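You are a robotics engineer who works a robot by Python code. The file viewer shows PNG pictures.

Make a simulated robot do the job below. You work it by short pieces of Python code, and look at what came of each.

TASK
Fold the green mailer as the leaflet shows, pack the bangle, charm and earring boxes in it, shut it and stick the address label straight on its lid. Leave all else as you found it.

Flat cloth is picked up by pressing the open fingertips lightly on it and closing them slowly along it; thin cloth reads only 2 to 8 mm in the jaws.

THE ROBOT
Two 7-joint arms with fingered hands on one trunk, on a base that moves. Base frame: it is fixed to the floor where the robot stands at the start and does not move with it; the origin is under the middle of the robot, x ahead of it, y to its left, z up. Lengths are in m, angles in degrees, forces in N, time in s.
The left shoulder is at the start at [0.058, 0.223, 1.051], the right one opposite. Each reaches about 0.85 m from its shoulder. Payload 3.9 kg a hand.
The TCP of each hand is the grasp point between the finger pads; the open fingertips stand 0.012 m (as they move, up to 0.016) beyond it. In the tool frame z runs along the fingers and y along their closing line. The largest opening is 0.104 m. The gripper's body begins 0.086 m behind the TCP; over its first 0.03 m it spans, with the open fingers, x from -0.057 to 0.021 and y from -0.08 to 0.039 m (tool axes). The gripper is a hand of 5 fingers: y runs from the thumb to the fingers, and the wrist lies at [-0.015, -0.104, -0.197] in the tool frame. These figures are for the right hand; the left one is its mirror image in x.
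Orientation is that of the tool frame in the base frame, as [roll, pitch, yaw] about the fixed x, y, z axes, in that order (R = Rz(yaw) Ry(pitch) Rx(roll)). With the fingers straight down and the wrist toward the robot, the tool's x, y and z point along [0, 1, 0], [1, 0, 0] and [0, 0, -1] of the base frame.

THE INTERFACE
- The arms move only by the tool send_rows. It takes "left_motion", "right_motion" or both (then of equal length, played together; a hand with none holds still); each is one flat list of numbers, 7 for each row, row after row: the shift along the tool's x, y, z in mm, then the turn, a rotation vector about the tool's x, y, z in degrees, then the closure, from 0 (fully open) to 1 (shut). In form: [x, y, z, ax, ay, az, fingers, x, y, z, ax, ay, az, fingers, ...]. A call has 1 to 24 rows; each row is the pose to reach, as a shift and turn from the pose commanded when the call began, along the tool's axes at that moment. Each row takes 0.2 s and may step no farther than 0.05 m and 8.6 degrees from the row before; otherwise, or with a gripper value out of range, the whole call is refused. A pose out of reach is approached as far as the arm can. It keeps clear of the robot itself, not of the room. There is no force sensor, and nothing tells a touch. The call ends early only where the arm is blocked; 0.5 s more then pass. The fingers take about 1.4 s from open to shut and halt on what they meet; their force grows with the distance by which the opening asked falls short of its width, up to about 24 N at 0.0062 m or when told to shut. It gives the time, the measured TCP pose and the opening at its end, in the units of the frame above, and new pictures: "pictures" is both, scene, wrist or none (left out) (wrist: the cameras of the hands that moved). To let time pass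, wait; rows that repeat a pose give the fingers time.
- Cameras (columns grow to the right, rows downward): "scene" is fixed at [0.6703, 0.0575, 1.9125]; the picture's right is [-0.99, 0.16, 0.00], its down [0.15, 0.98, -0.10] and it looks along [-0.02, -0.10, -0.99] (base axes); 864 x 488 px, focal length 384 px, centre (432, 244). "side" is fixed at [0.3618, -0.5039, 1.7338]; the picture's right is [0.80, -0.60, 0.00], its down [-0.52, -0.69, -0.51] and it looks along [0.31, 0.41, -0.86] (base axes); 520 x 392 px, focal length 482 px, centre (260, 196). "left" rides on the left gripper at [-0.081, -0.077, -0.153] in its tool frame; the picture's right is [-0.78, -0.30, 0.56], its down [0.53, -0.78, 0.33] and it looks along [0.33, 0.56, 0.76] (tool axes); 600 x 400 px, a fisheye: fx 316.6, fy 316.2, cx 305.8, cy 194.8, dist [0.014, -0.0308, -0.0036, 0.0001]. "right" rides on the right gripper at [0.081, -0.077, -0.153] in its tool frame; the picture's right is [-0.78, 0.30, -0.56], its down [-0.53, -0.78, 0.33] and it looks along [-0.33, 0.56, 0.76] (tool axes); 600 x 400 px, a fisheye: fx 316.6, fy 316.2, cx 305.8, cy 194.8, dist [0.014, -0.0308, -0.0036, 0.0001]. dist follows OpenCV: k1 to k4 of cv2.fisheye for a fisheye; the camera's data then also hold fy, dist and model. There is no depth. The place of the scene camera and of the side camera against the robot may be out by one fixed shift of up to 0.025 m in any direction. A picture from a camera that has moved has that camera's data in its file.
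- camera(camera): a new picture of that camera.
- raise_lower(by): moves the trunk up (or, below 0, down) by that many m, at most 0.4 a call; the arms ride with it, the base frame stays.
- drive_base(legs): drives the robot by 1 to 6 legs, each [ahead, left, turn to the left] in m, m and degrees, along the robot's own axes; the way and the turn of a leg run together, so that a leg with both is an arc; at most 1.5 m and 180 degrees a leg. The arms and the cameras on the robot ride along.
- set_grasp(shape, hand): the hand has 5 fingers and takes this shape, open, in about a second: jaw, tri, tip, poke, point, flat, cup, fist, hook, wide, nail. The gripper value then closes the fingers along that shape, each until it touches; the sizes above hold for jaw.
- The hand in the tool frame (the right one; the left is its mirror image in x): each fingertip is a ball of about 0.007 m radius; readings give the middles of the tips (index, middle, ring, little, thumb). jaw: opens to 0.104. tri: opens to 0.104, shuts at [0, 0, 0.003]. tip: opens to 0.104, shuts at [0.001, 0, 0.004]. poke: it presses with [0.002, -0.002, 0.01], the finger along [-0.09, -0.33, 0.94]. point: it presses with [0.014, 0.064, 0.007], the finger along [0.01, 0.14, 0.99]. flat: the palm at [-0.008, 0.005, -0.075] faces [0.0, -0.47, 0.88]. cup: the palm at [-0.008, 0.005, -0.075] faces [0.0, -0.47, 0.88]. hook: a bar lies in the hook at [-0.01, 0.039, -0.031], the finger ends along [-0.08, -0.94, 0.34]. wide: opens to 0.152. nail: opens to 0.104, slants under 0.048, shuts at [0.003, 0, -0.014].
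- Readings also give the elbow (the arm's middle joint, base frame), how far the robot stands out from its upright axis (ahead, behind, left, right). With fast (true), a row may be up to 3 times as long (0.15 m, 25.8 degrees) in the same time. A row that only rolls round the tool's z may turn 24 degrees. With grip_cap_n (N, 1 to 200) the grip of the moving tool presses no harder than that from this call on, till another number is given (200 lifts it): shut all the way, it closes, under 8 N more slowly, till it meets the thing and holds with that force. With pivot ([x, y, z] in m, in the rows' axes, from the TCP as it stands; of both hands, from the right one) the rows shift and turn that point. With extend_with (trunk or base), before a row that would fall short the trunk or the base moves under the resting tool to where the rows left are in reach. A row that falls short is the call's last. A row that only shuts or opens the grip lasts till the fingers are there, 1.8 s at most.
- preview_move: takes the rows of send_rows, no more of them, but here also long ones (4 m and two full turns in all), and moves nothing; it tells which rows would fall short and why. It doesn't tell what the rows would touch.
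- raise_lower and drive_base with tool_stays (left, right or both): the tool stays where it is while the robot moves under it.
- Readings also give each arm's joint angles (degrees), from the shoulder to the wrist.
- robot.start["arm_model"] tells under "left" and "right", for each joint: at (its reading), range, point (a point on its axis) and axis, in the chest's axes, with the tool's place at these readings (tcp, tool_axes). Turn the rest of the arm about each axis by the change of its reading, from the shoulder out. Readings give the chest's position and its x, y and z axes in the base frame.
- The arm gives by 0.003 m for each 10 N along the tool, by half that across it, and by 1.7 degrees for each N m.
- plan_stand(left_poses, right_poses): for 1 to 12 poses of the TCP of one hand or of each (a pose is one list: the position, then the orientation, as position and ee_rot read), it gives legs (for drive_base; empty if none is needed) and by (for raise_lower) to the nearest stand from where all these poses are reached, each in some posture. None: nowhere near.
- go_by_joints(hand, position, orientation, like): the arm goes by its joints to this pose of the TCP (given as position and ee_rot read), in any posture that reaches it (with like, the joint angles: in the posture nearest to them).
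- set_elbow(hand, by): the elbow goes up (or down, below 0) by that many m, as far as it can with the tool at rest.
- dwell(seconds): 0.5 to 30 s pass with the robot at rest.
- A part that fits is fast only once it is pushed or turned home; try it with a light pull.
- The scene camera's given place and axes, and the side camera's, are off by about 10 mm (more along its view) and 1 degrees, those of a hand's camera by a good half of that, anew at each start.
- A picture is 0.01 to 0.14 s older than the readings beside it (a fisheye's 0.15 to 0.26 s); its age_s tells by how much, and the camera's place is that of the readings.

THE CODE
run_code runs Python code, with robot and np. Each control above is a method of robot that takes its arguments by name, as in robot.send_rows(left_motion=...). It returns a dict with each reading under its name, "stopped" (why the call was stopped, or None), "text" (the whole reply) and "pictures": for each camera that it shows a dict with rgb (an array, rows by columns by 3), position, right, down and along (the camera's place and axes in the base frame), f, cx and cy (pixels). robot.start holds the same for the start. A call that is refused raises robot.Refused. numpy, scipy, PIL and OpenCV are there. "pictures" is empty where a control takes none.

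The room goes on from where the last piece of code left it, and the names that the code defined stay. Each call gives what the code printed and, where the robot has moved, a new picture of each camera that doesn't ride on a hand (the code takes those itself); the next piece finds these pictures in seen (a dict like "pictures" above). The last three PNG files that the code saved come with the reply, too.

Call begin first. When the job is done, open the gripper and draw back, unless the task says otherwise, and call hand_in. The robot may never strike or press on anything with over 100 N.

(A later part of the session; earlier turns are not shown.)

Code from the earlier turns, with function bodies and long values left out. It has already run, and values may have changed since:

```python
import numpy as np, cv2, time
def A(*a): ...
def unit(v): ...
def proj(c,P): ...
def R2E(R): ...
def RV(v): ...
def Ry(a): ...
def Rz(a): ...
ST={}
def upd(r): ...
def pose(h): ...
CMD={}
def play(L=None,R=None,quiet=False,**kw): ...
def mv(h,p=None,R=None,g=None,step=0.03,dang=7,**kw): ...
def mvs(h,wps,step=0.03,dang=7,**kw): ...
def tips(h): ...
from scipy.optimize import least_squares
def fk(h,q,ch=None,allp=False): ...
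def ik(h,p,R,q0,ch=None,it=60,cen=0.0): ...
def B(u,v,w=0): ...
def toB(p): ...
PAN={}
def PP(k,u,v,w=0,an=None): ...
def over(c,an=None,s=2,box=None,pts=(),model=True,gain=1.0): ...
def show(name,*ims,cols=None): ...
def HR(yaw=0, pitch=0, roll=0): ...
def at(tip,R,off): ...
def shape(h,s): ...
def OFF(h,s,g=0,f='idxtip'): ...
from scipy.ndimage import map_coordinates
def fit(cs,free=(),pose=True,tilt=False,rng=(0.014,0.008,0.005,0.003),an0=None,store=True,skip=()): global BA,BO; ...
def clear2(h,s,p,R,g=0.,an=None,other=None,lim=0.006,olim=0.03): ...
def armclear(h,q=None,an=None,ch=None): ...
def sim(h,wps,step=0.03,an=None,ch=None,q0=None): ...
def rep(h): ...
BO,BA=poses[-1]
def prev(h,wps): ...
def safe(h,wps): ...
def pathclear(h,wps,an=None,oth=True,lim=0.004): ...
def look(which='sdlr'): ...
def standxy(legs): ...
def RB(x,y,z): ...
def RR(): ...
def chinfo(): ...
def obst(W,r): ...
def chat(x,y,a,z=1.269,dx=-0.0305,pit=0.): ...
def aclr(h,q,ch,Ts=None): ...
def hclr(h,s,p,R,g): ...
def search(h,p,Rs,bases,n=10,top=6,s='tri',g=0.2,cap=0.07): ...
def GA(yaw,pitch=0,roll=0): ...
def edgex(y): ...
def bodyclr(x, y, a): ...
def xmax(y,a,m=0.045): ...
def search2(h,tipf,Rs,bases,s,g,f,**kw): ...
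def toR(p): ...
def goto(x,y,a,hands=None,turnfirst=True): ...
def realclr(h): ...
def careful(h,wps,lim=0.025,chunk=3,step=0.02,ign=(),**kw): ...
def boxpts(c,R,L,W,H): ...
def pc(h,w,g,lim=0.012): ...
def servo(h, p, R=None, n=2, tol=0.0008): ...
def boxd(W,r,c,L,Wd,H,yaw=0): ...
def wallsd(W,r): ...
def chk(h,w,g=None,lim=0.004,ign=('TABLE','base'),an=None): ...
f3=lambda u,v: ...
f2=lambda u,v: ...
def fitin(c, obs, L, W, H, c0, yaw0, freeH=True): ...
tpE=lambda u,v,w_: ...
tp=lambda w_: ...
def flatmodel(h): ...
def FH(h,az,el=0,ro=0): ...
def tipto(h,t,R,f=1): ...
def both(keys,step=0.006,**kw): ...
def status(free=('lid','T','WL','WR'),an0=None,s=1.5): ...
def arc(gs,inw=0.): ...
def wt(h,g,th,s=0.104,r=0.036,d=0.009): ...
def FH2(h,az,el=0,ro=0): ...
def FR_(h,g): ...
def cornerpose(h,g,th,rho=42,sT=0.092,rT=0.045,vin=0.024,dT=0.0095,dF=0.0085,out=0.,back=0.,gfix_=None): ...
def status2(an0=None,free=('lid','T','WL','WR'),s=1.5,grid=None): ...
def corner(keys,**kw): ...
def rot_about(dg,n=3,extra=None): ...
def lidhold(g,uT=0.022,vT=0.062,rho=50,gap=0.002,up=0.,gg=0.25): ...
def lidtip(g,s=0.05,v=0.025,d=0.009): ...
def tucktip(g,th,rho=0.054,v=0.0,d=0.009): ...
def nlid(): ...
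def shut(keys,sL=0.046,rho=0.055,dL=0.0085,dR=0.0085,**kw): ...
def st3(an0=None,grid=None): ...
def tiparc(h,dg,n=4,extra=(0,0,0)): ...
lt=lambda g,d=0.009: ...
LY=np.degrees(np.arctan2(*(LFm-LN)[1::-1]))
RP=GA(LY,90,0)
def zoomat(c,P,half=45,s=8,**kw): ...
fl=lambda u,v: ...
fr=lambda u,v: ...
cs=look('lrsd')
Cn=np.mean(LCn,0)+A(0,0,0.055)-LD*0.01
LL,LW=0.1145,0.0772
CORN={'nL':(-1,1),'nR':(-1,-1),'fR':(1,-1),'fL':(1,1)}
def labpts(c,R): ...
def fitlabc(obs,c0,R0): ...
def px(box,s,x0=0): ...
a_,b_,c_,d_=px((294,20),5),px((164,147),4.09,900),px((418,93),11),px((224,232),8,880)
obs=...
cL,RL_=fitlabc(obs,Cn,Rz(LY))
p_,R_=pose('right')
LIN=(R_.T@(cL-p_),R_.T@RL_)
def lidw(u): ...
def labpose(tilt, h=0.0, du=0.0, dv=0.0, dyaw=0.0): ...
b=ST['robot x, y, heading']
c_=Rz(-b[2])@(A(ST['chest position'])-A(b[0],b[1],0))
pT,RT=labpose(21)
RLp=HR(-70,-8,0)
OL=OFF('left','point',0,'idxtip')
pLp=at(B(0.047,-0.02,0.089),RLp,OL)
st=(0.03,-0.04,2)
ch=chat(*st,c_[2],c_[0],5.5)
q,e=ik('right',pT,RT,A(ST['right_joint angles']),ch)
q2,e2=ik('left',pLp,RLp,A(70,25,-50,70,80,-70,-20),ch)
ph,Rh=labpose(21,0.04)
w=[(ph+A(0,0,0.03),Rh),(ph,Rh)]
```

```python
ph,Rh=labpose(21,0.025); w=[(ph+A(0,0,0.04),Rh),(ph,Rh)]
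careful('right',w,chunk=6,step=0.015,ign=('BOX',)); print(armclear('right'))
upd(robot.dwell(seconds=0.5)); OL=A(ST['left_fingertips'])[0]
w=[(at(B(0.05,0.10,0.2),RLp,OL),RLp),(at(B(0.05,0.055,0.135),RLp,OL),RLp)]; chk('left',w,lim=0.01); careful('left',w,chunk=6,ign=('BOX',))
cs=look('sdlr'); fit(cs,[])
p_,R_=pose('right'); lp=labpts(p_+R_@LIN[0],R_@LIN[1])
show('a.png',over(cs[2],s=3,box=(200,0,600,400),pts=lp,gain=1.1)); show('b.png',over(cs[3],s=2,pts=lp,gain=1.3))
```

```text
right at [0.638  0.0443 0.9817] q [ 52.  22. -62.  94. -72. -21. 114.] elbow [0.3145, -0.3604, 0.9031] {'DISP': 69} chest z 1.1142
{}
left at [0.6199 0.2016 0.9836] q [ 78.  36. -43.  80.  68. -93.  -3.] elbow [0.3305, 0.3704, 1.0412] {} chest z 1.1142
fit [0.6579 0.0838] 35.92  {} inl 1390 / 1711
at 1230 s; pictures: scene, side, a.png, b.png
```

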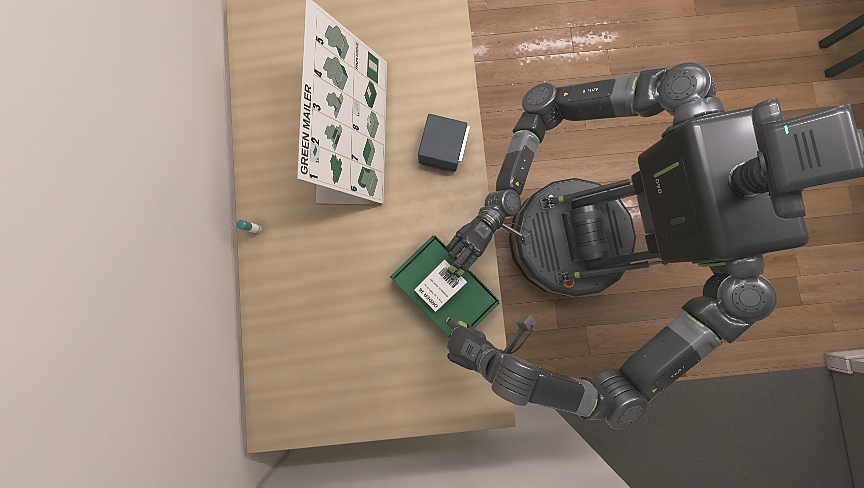

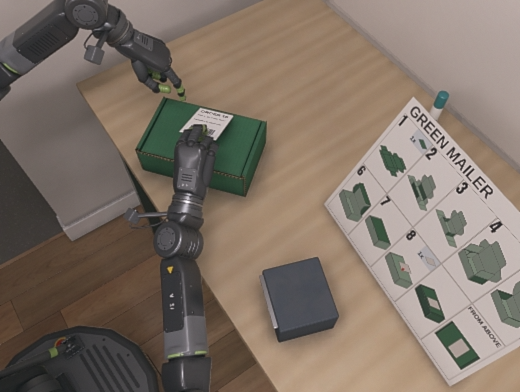

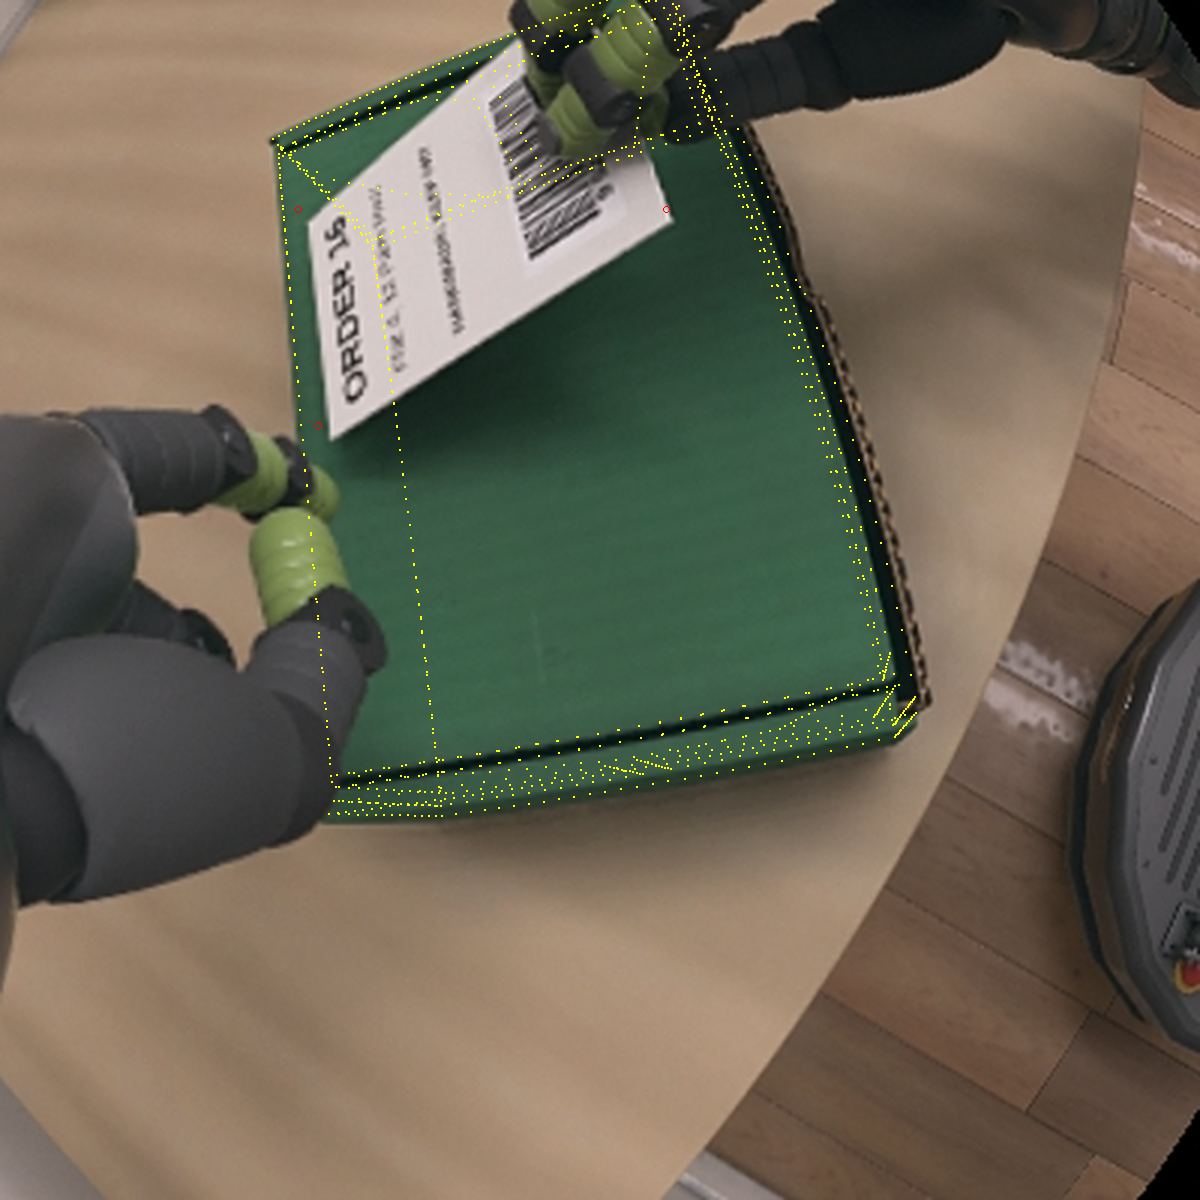

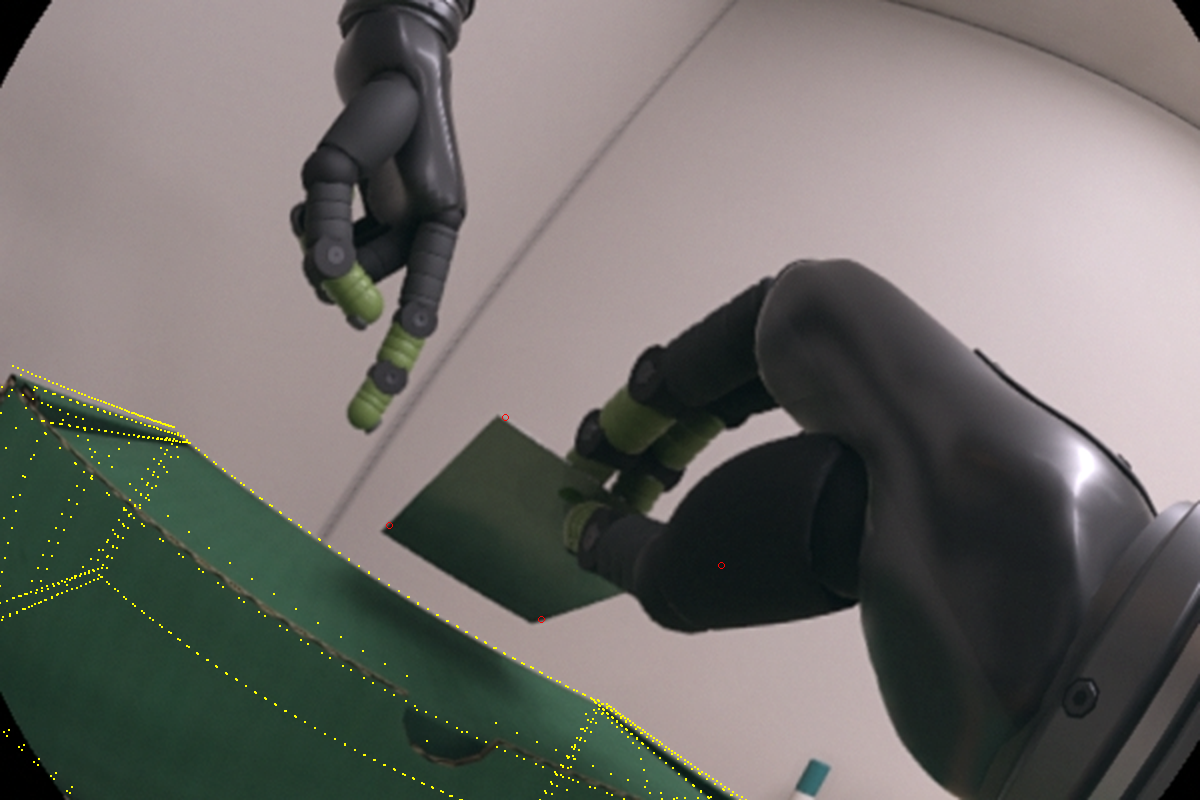

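```python
def fitlab(cs,c0,R0,extra=(),flat=False,rng=(0.007,0.004,0.002)):
    E_=[]
    P=[A(a*LL/2,b*LW/2,0) for a,b in CORN.values()]
    for a,b in zip(P,P[1:]+P[:1]):
        n=int(np.linalg.norm(b-a)/0.003)
        for t in (np.arange(n)+.5)/n: E_.append((a+(b-a)*t,unit(np.cross(b-a,A(0,0,1)))))
    Pl=np.array([e[0] for e in E_]); Nl=np.array([e[1] for e in E_]); Nl*=np.sign((Nl*Pl).sum(1))[:,None]; Dl=np.cross(Nl,A(0,0,1))
    for r_ in rng:
        ob=[]
        for c in cs:
            if (A(c['position'])-c0)@R0[:,2]<0.03: continue
            f=cv2.GaussianBlur(c['rgb'].astype(np.float32),(0,0),0.5); lum=f.min(2); grn=f[...,1]-f[...,0]
            Pw=c0+Pl@R0.T; uv=proj(c,Pw); t=proj(c,Pw+Dl@R0.T*0.001)-uv; t/=np.linalg.norm(t,axis=1)[:,None]; n=np.c_[-t[:,1],t[:,0]]
            n*=np.sign((n*(proj(c,Pw+Nl@R0.T*0.001)-uv)).sum(1))[:,None]
            sc=c['f']/np.linalg.norm(c0-c['position']); s=np.linspace(-1,1,61)*max(1.5,r_*sc)
            sm=lambda im,d:map_coordinates(im,[uv[:,1,None]+(s+d)*n[:,1,None],uv[:,0,None]+(s+d)*n[:,0,None]],order=1,mode='nearest')
            e=(sm(lum,-0.8)-sm(lum,0.8))*(sm(grn,2.2)>8)*(sm(lum,-2)>120); j=e.argmax(1); ar=np.arange(len(j)); H,W=lum.shape
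            k=(e[ar,j]>35)&(j>0)&(j<60)&(uv[:,0]>3)&(uv[:,0]<W-3)&(uv[:,1]>3)&(uv[:,1]<H-3)
            ob.append((c,k,uv[k]+s[j][k,None]*n[k],n[k],max(0.4,0.0008*sc)))
        def un(x):
            if flat: return c0+R0@A(x[0],x[1],0)*1e-3,R0@Rz(x[2]*0.3)
            return c0+x[:3]*1e-3,R0@RV(x[3:6]*0.3)
        def res(x):
            cc,R=un(x); o=[((proj(c,cc+Pl[k]@R.T)-m)*n).sum(1)/w+x[-1]*0.3/w for c,k,m,n,w in ob if k.any()]
            o+=[(proj(c,cc+R@A(CORN[k][0]*LL/2,CORN[k][1]*LW/2,0))-A(u,v))*w for c,k,u,v,w in extra]
            return np.concatenate(o+[x*0.02])
        s_=least_squares(res,np.zeros(4 if flat else 7),loss='soft_l1'); c0,R0=un(s_.x)
    e=R2E(Rz(-BA)@R0); print('label centre',toB(c0).round(4),'roll,tilt,yaw',e.round(2),'pts',[(c['name'],int(k.sum())) for c,k,*_ in ob],'rms',np.sqrt((s_.fun**2).mean()).round(2),'far',[toB(x).round(4) for x in labpts(c0,R0)[2:]])
    return c0,R0
ex=[(cs[3],k,*f2(*p),1.5) for k,p in(('nL',(499,414)),('fL',(381,532)),('fR',(533,623)))]
print('by hand pose',toB(p_+R_@LIN[0]).round(4),R2E(Rz(-BA)@R_@LIN[1]).round(2))
cL,RL_=fitlab(cs,p_+R_@LIN[0],R_@LIN[1],ex); c2,R2=fitlab(cs,cL,RL_)
lp=labpts(cL,RL_); show('a.png',over(cs[2],s=3,box=(250,0,450,200),pts=lp,model=False),zoomat(cs[0],cL,37,8,pts=lp),zoomat(cs[1],cL,37,8,pts=lp))
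```

```text
by hand pose [ 0.0035 -0.0202  0.1212] [-0.08 21.18 -0.14]
label centre [ 0.0016 -0.0164  0.1208] roll,tilt,yaw [-0.14 22.8  -0.16] pts [('scene', 115), ('side', 78), ('left', 98)] rms 0.75 far [array([ 0.0544, -0.0551,  0.0987]), array([0.0545, 0.0221, 0.0985])]
label centre [ 0.0016 -0.0163  0.1208] roll,tilt,yaw [-0.13 22.75 -0.18] pts [('scene', 115), ('side', 78), ('left', 98)] rms 0.51 far [array([ 0.0543, -0.0551,  0.0988]), array([0.0545, 0.0221, 0.0986])]
scene box (402, 248)
side box (169, 85)
at 1230 s; pictures: a.png
```

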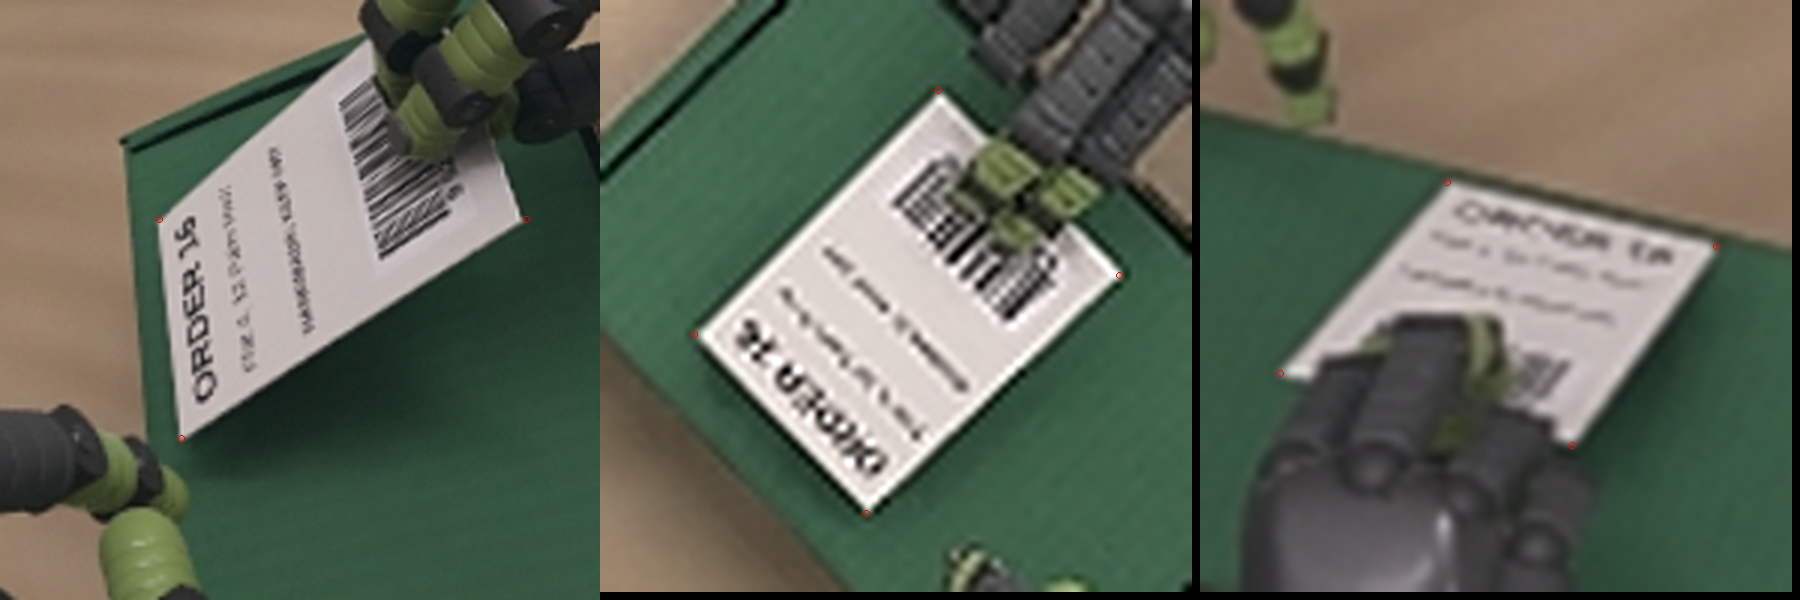

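```python
LIN=(R_.T@(cL-p_),R_.T@RL_)
ph,Rh=labpose(22,0.005,du=0.0005); mv('right',ph,Rh,step=0.006,quiet=True); servo('right',ph); print(armclear('right'))
w=[(at(B(0.047,0.0,0.125),RLp,OL),RLp),(at(B(0.047,-0.02,0.112),RLp,OL),RLp)]; chk('left',w,lim=0.008); mvs('left',w,step=0.015,quiet=True); servo('left',w[1][0])
cs=look('sdlr'); fit(cs,[]); p_,R_=pose('right')
cL,RL_=fitlab(cs,p_+R_@LIN[0],R_@LIN[1]); lp=labpts(cL,RL_); print(toB(tips('left')[0]))
show('a.png',over(cs[2],s=2.5,box=(200,40,560,400),pts=lp,model=False),over(cs[3],s=2.5,box=(60,40,420,400),pts=lp,model=False,gain=1.5))
```

```text
{'TABLE': 36}
fit [0.6574 0.0837] 36.06  {} inl 1240 / 1633
label centre [ 0.0038 -0.022   0.1034] roll,tilt,yaw [ 0.74 22.21  0.51] pts [('scene', 89), ('side', 102), ('left', 76)] rms 0.55 far [array([ 0.057 , -0.0601,  0.0813]), array([0.0567, 0.0171, 0.0822])]
[ 0.0477 -0.0193  0.1127]
at 1236 s; pictures: scene, side, a.png
```

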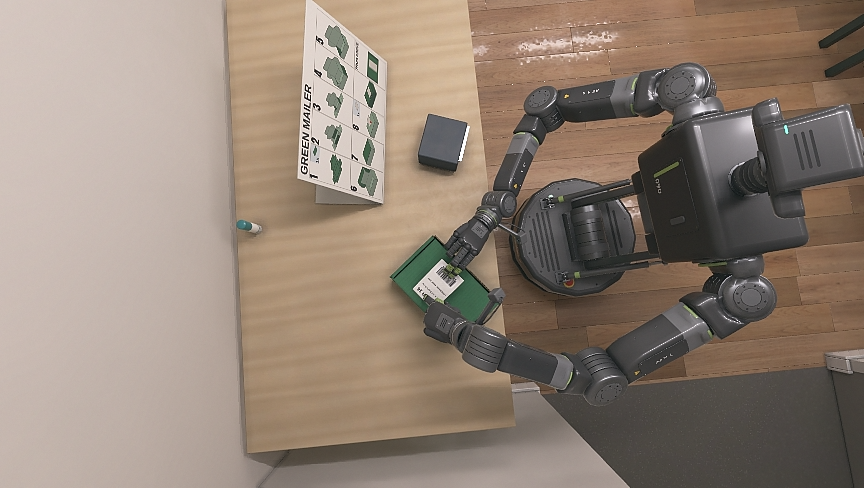

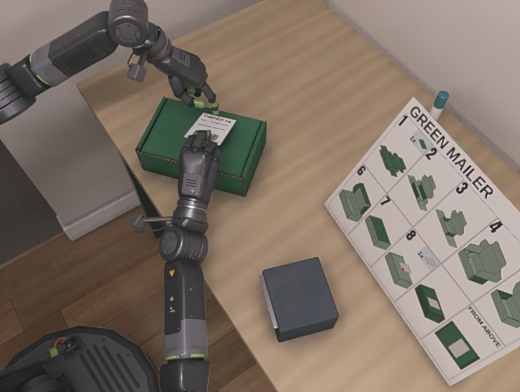

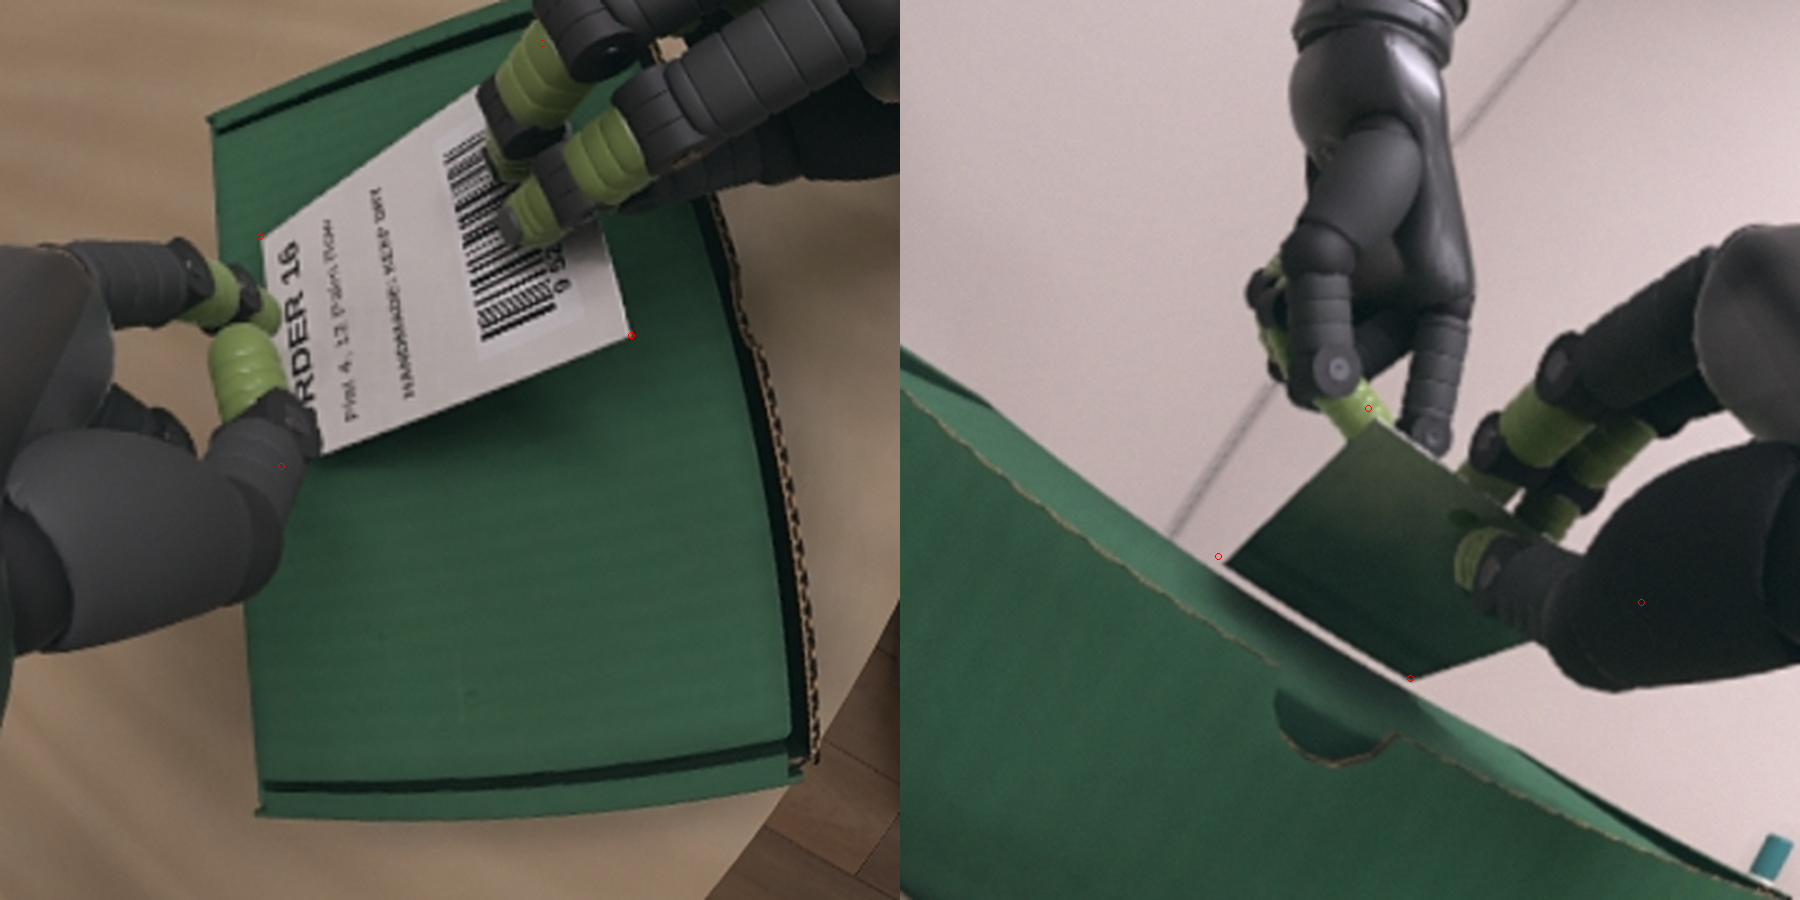

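```python
mv('right',CMD['right'][0]+Rz(BA)@A(0.0003,0.001,-0.0037),step=0.002,quiet=True)
eL=CMD['left'][0]+CMD['left'][1]@OL-tips('left')[0]
for w_ in(0.10,0.095,0.092,0.090,0.0885):
    mv('left',at(B(0.049,-0.02,w_),RLp,OL)+eL,quiet=True); print(toB(tips('left')[0]).round(4),(pose('left')[0]-CMD['left'][0]).round(4))
cs=look('sdlr'); p_,R_=pose('right')
cL,RL_=fitlab(cs,p_+R_@LIN[0],R_@LIN[1]); lp=labpts(cL,RL_); print(toB(tips('left')[0]),[toB(t).round(4) for t in tips('right')[[0,1,4]]])
show('a.png',over(cs[2],s=2.5,box=(200,40,560,400),pts=lp,model=False),over(cs[3],s=2.5,box=(60,40,420,400),pts=lp,model=False,gain=1.5))
```

```text
[ 0.0505 -0.0199  0.0987] [ 0.0007 -0.0016 -0.0011]
[ 0.0491 -0.0181  0.0935] [-0.0013 -0.0009 -0.0013]
[ 0.0501 -0.0202  0.0906] [ 0.0006 -0.0021 -0.0013]
[ 0.0496 -0.0202  0.0903] [-0.0004 -0.0016  0.0001]
[ 0.0502 -0.022   0.0906] [-0.0001 -0.0015  0.0014]
label centre [ 0.0039 -0.0213  0.1013] roll,tilt,yaw [ 0.96 22.49  0.41] pts [('scene', 88), ('side', 90), ('left', 69)] rms 0.47 far [array([ 0.0568, -0.0595,  0.0789]), array([0.0567, 0.0177, 0.08  ])]
[ 0.0509 -0.021   0.0896] [array([-0.0329, -0.0148,  0.125 ]), array([-0.0321, -0.0325,  0.1242]), array([-0.0369, -0.0253,  0.1144])]
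at 1241 s; pictures: scene, side, a.png
```

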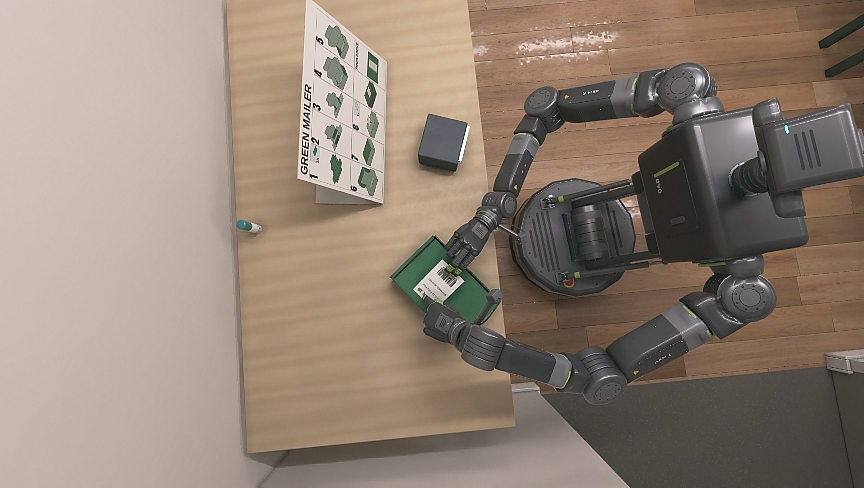

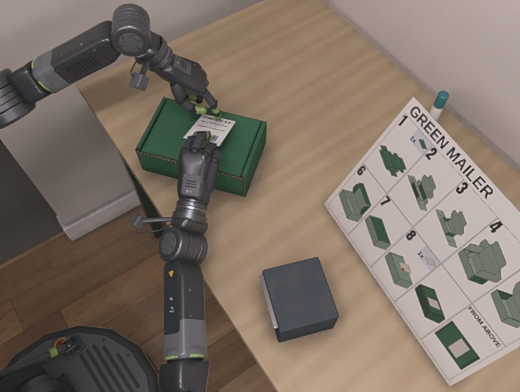

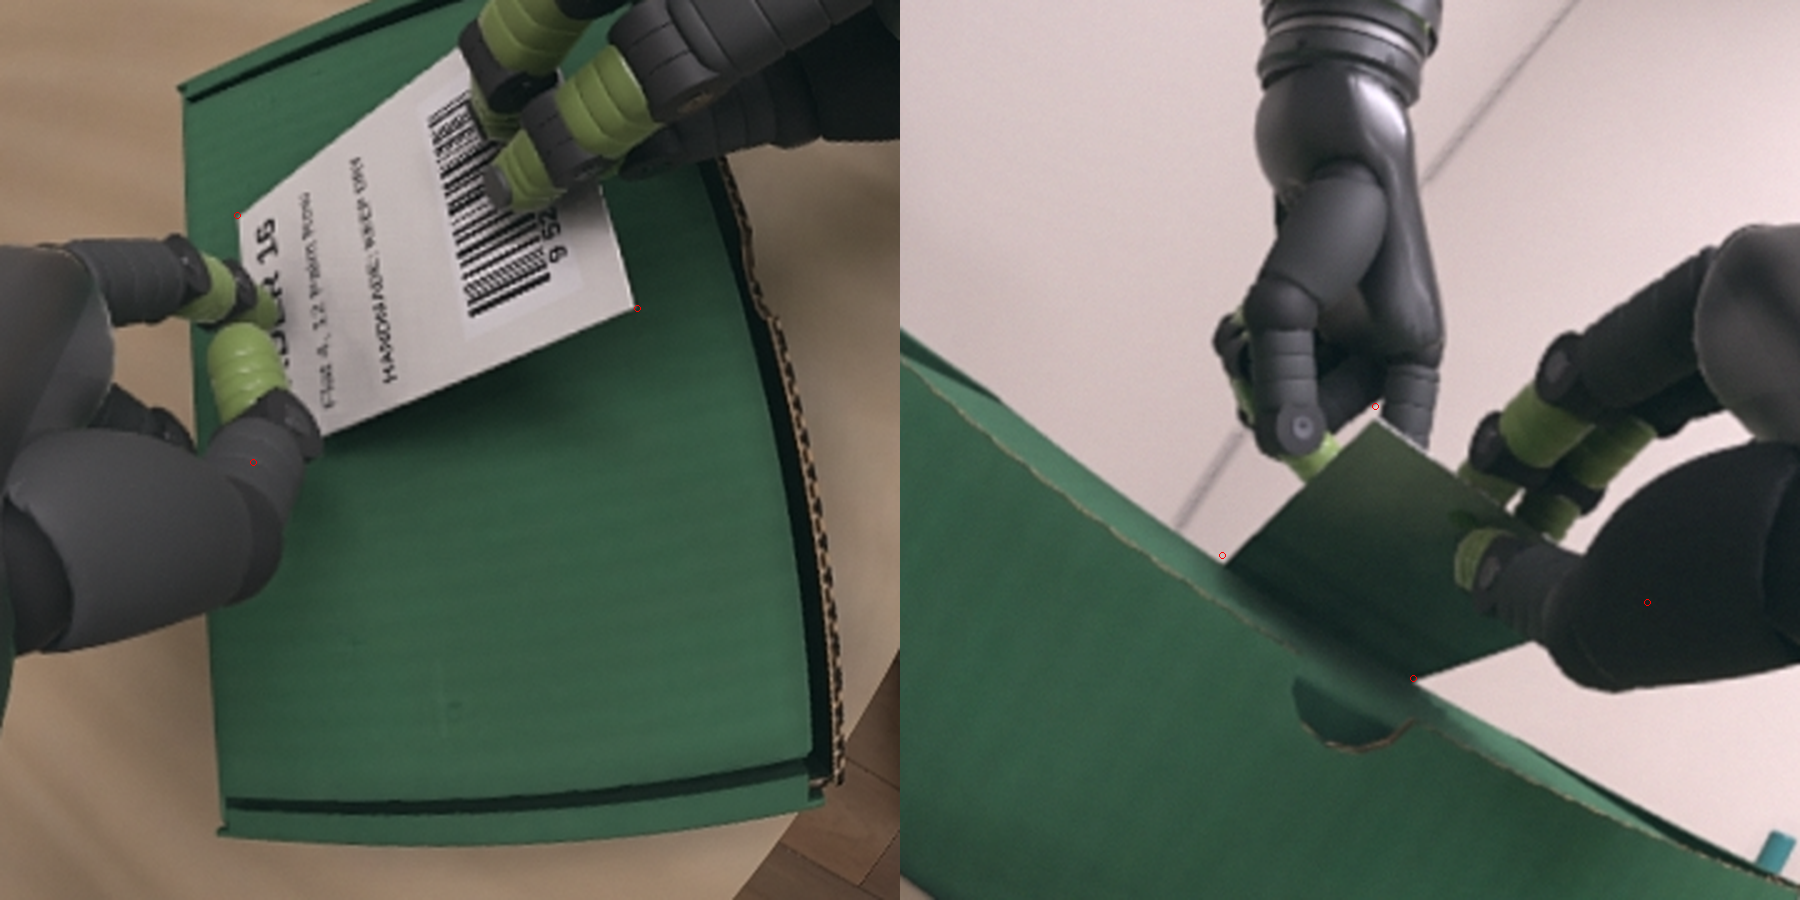

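```python
import inspect
cs=look('sdlr')
cL,RL_=fitlab(cs,cL,RL_)
P0=B(0,-0.02,0.09)
show('a.png',zoomat(cs[0],P0,45,8),zoomat(cs[1],P0,70,5))
show('b.png',cs[2]['rgb'],cs[3]['rgb'])
print([toB(t).round(4) for t in tips('right')])
print(toB(pose('right')[0]),R2E(Rz(-BA)@pose('right')[1]))
print(ST['right_joint angles'],ST['right_elbow'],realclr('right'),armclear('right'))
print(ST['right_fingertips'], ST['right_width'])
```

```text
label centre [ 0.0039 -0.0212  0.1014] roll,tilt,yaw [ 0.93 22.59  0.5 ] pts [('scene', 86), ('side', 92), ('left', 70)] rms 0.5 far [array([ 0.0568, -0.0593,  0.0788]), array([0.0566, 0.0178, 0.08  ])]
scene box (393, 239)
side box (139, 63)
[array([-0.0329, -0.0148,  0.125 ]), array([-0.0321, -0.0325,  0.1242]), array([-0.0996, -0.0539,  0.1362]), array([-0.1039, -0.0658,  0.1376]), array([-0.0369, -0.0253,  0.1144])]
[-0.0371 -0.0249  0.1197] [106.3      3.5     93.9421]
[49.9, 20.5, -60.7, 90.5, -84.7, -20.3, 124.6] [0.3046, -0.3579, 0.8925] {'DISP': 67} {'TABLE': 33}
[[0.0094, 0.007, 0.0031], [-0.0082, 0.0051, 0.0032], [-0.0256, -0.0037, -0.0659], [-0.0373, -0.0045, -0.071], [-0.0001, -0.005, 0.0017]] 0.0
at 1241 s; pictures: scene, side, a.png, b.png
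```

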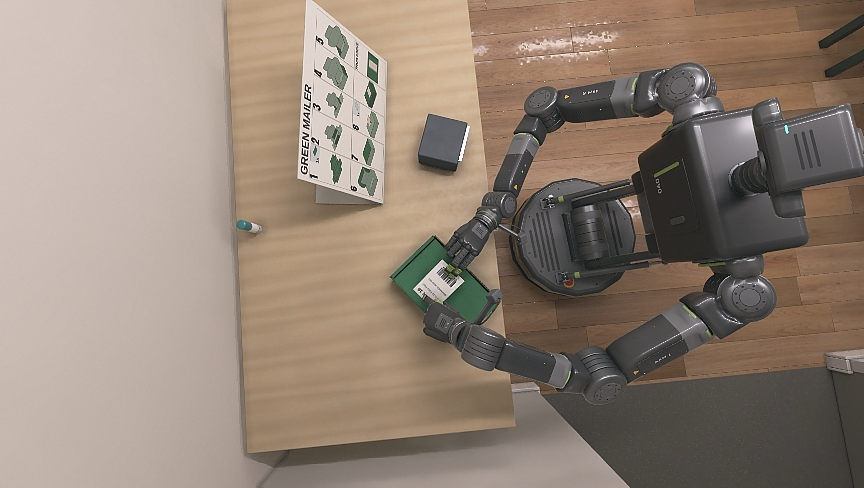

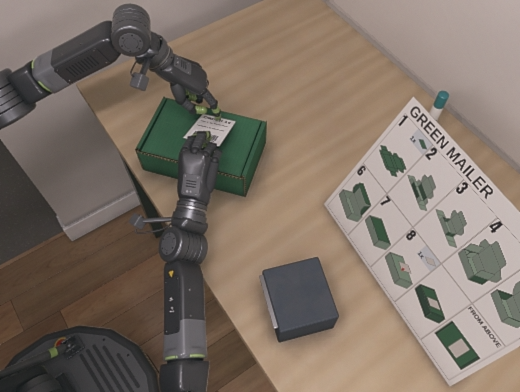

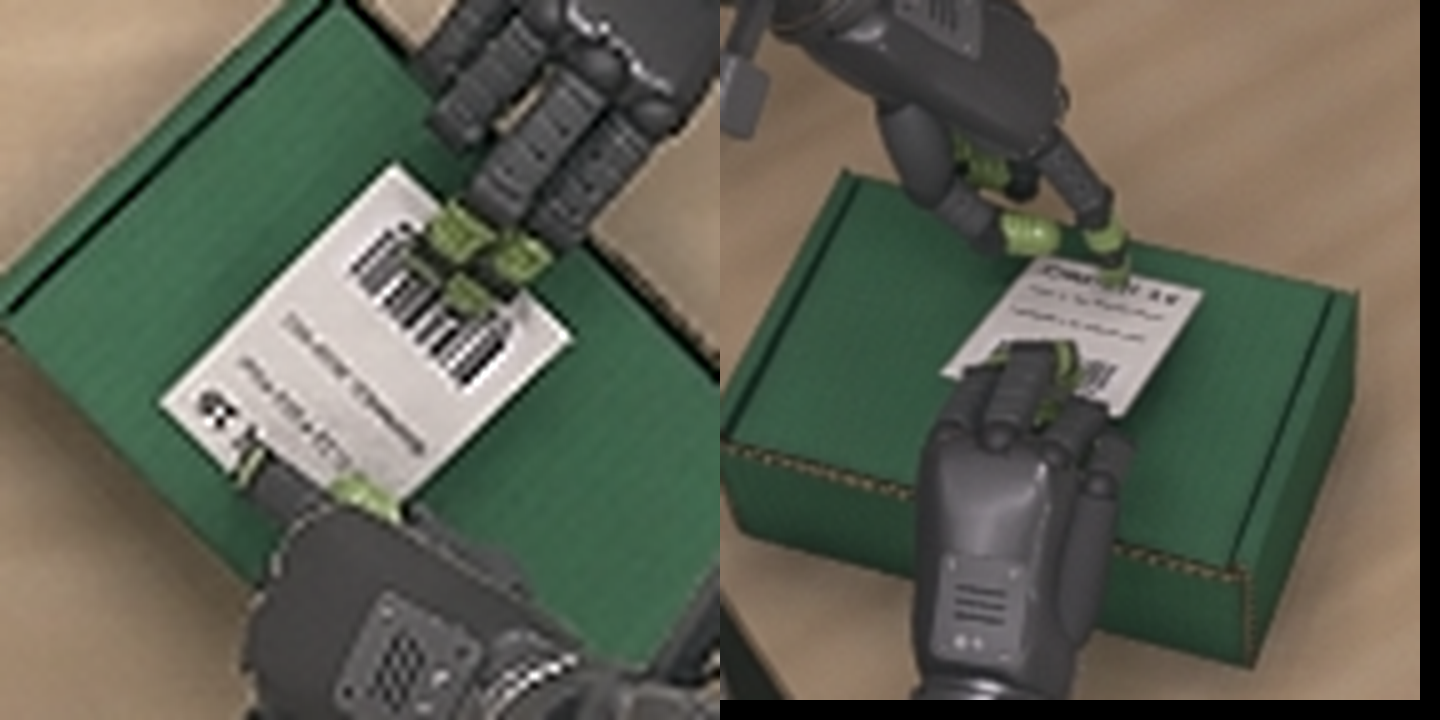

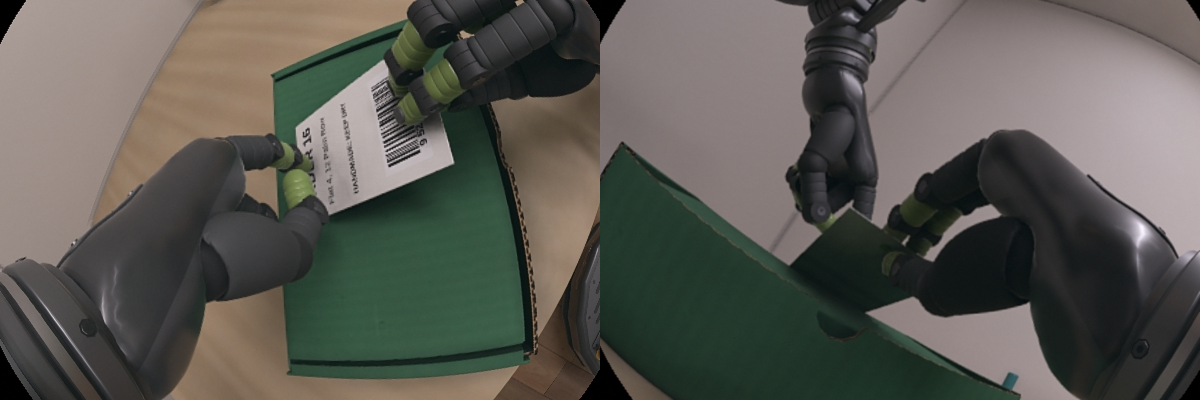

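```python
print([toB(PP('lid',0.1543+s,v,0)).round(4) for s in (0,0.149) for v in (-0.1,0.1)])
print(PAN['lid'][3])
p0,R0=CMD['right']; th=tips('right')[4]; OT=R0.T@(th-pose('right')[0]); print(OT)
ax=Rz(BA)@A(0,1,0)
for dp in (0,5,10,15):
  for dz in (0,-0.008,-0.014,-0.02):
    R=RV(ax*dp)@R0; p=th+A(0,0,dz)-R@OT
    print(dp,dz,clear2('right','tri',p,R,0.85,lim=0.012))
```

```text
[array([ 0.0754, -0.1   ,  0.0775]), array([0.0754, 0.1   , 0.0775]), array([-0.0735, -0.1   ,  0.0723]), array([-0.0735,  0.1   ,  0.0723])]
[(0.1543, -0.11), (0.3035, -0.11), (0.3035, 0.11), (0.1543, 0.11)]
[-0.0001 -0.005   0.0017]
0 0 {}
0 -0.008 {'F:th': 6, 'lid:th': 12}
0 -0.014 {'F:th': 0, 'lid:th': 6, 'lid:thtip': 8, 'T:th': 6}
0 -0.02 {'F:th': -5, 'lid:th': 0, 'lid:thtip': 2, 'T:th': 0, 'TABLE:wristtip': 11}
5 0 {}
5 -0.008 {'F:th': 10}
5 -0.014 {'F:th': 4, 'lid:th': 8, 'lid:thtip': 9, 'T:th': 10}
5 -0.02 {'F:th': -2, 'lid:th': 2, 'lid:thtip': 3, 'T:th': 4}
10 0 {}
10 -0.008 {}
10 -0.014 {'F:th': 7, 'lid:th': 9, 'lid:thtip': 9}
10 -0.02 {'F:th': 1, 'lid:th': 3, 'lid:thtip': 3, 'T:th': 7}
15 0 {}
15 -0.008 {}
15 -0.014 {'F:th': 10, 'lid:th': 11, 'lid:thtip': 10}
15 -0.02 {'F:th': 5, 'lid:th': 5, 'lid:thtip': 4, 'T:th': 10}
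at 1241 s; pictures: none, as the robot has not moved
```

```python
from PIL import Image
import os
print([f for f in os.listdir('.') if f.endswith('.png')])
s=cs[1]['rgb']; a=cv2.resize(s[250:392,390:520],None,fx=7,fy=7,interpolation=cv2.INTER_CUBIC)
s=cs[0]['rgb']; b=cv2.resize(s[30:172,330:400],None,fx=7,fy=7,interpolation=cv2.INTER_CUBIC)
show('a.png',a,b)
```

```text
['r.png', 'a.png', 's.png', 'l.png', 'b.png']
at 1241 s; pictures: a.png
```

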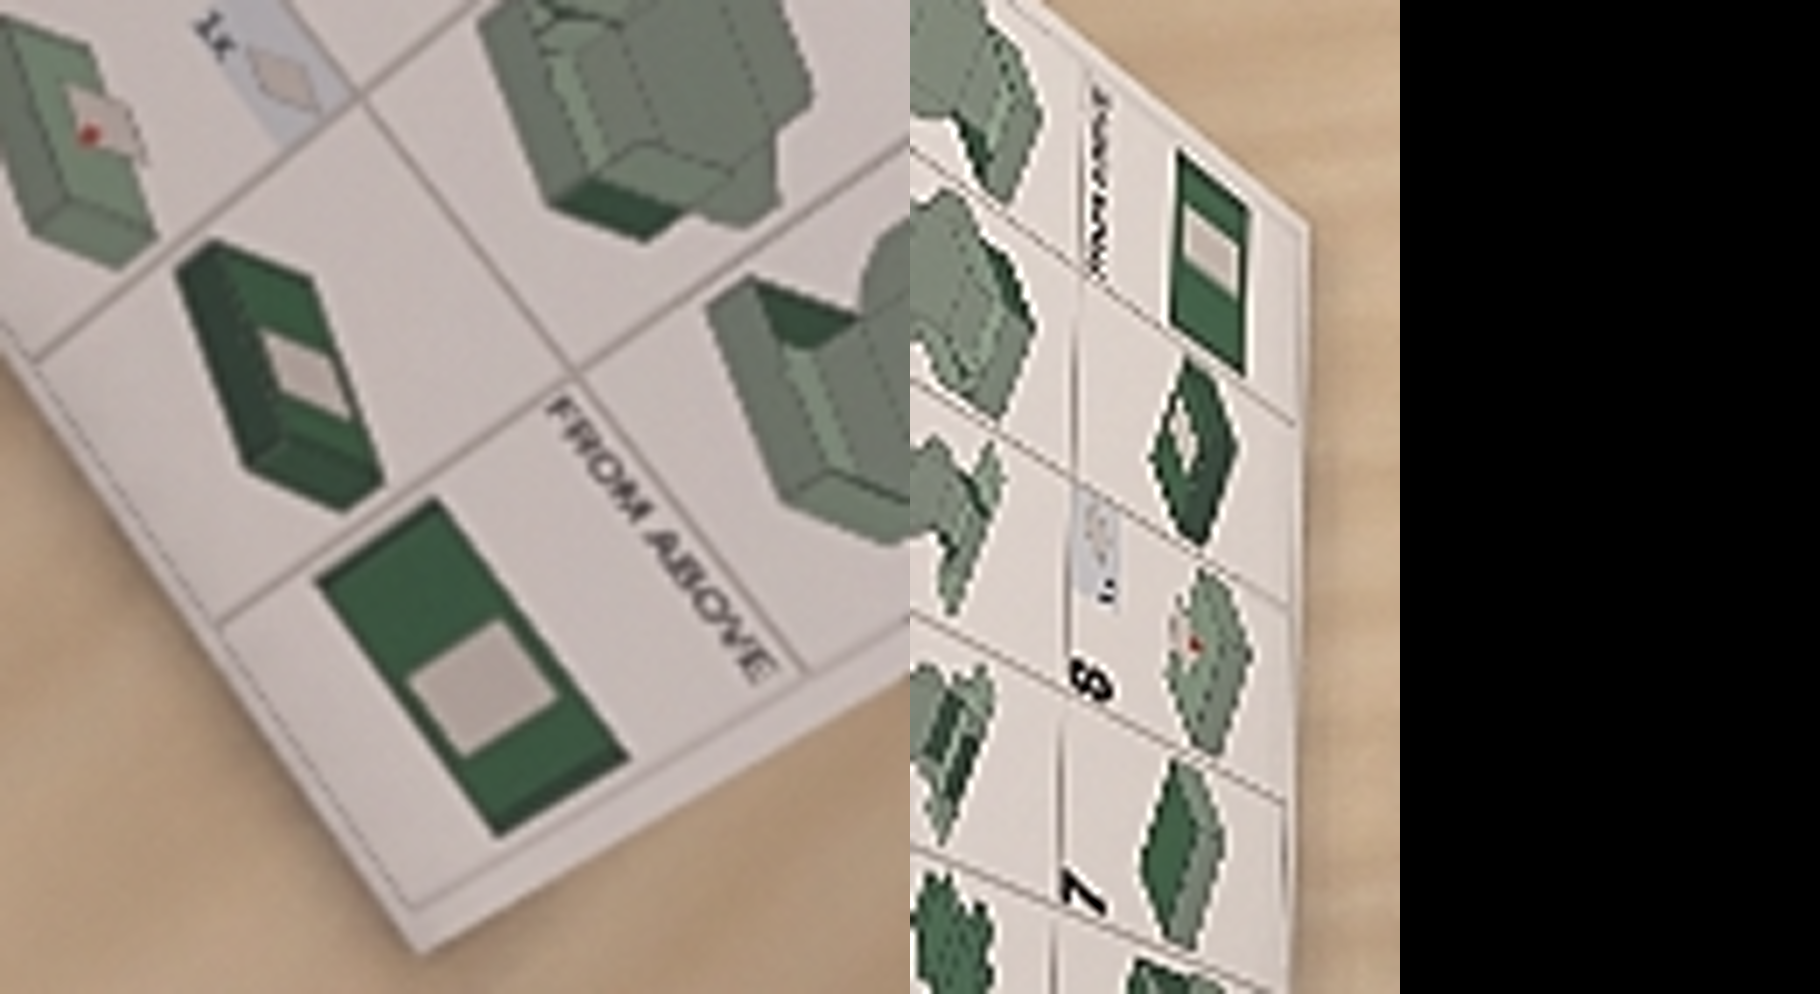

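```python
def LP(u,v,w): return at(B(u,v,w),RLp,OL)+eL
p0,R0=CMD['right']; th0=p0+R0@OT
def RP(dp,du,dz):
    R=RV(ax*dp)@R0; return th0+Rz(BA)@A(du,0,dz)-R@OT,R
W=[RP(15,0,-0.014),RP(15,-0.012,-0.014),RP(15,-0.03,-0.012),RP(15,-0.05,-0.004)]
for p,R in W: print(clear2('right','tri',p,R,0.87,lim=0.012))
try: chk('right',W,g=0.87); print('ok')
except Exception as e: print(e)
play(L=[(LP(0.049,-0.02,0.0885-0.0004*i),RLp,0.) for i in (1,2,3)],R=[(p0,R0,g) for g in (0.95,0.91,0.87)])
print([toB(t).round(4) for t in tips('right')],toB(tips('left')[0]))
cs=look('sdlr'); 
Rg=Rz(BA)@Ry(17); cL,RL_=fitlab(cs,B(0.0568,-0.021,0.079)-Rg@A(LL/2,0,0),Rg)
show('b.png',cs[2]['rgb'],cs[3]['rgb'])
```

```text
{'F:th': 11, 'lid:th': 11, 'lid:thtip': 10}
{'F:th': 9, 'lid:th': 12, 'lid:thtip': 11}
{'F:th': 9, 'F:thtip': 10}
{}
ok
left B [0.0427 0.0422 0.0971] err [ 1.2 -1.8  1.2] 0.5 w 0.0958 q [ 78.  26. -46.  69.  62. -86.  -5.] {}
right B [-0.0371 -0.0249  0.1198] err [-1.  -0.1  0.1] 0.1 w 0.0167 q [ 50.  20. -61.  90. -85. -20. 125.] {'TABLE': 33}
[array([-0.0297, -0.0146,  0.1313]), array([-0.0291, -0.0321,  0.1332]), array([-0.0933, -0.0525,  0.1301]), array([-0.0974, -0.0647,  0.1312]), array([-0.0397, -0.026 ,  0.1025])] [ 0.0513 -0.0205  0.089 ]
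label centre [ 0.0015 -0.0206  0.0955] roll,tilt,yaw [ 0.74 16.95  0.55] pts [('scene', 88), ('side', 73), ('left', 65)] rms 0.46 far [array([ 0.0565, -0.0586,  0.0783]), array([0.056 , 0.0185, 0.0793])]
at 1244 s; pictures: scene, side, b.png
```

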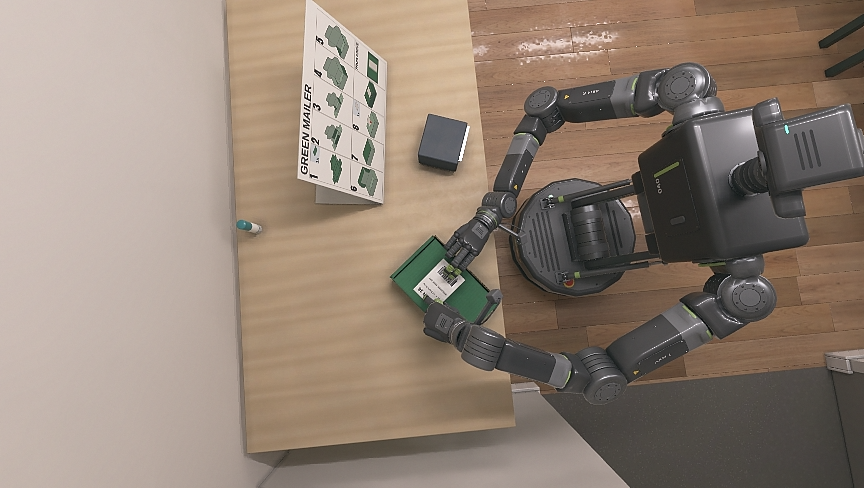

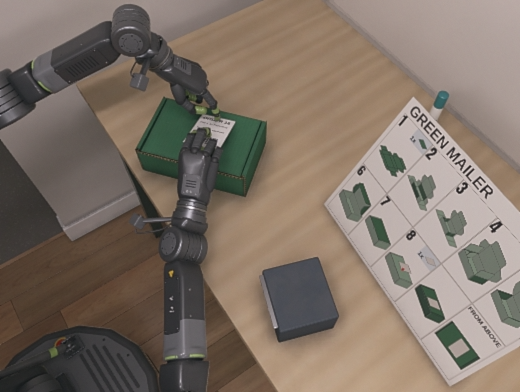

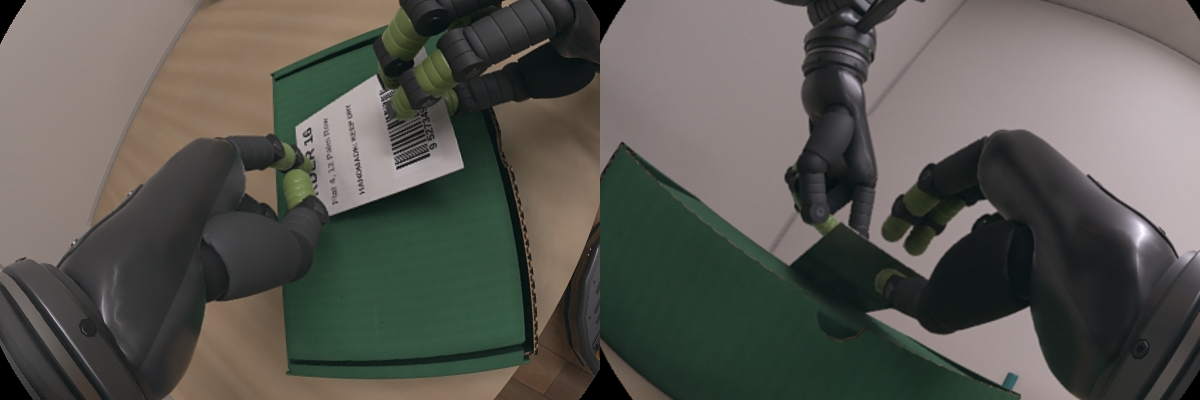

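```python
n=8
Rr=[(*RP(15*i/n,-0.003*i/n,-0.012*i/n),0.87) for i in range(1,n+1)]
Ll=[(LP(0.049,-0.02,0.0873-0.0013*i/n),RLp,0.) for i in range(1,n+1)]
play(L=Ll,R=Rr)
print([toB(t).round(4) for t in tips('right')],toB(tips('left')[0]))
cs=look('sdlr'); 
Rg=Rz(BA)@Ry(11); cL,RL_=fitlab(cs,B(0.0565,-0.0205,0.079)-Rg@A(LL/2,0,0),Rg)
show('b.png',cs[2]['rgb'],cs[3]['rgb'])
```

```text
left B [0.0423 0.0432 0.0952] err [ 0.3 -1.2  0.6] 0.7 w 0.0958 q [ 78.  26. -46.  69.  62. -85.  -5.] {}
right B [-0.0384 -0.0233  0.1088] err [-1.7  1.4  1.2] 0.4 w 0.0137 q [ 65.  26. -76.  96. -36. -27.  95.] {}
[array([-0.0283, -0.013 ,  0.1181]), array([-0.0273, -0.0306,  0.1197]), array([-0.0872, -0.0518,  0.1318]), array([-0.0926, -0.063 ,  0.1359]), array([-0.0432, -0.0239,  0.0953])] [ 0.0508 -0.0195  0.0873]
label centre [ 0.0004 -0.0205  0.0881] roll,tilt,yaw [ 0.27 10.76  0.66] pts [('scene', 81), ('side', 61), ('left', 66)] rms 0.55 far [array([ 0.0571, -0.0584,  0.0773]), array([0.0563, 0.0188, 0.0776])]
at 1246 s; pictures: scene, side, b.png
```

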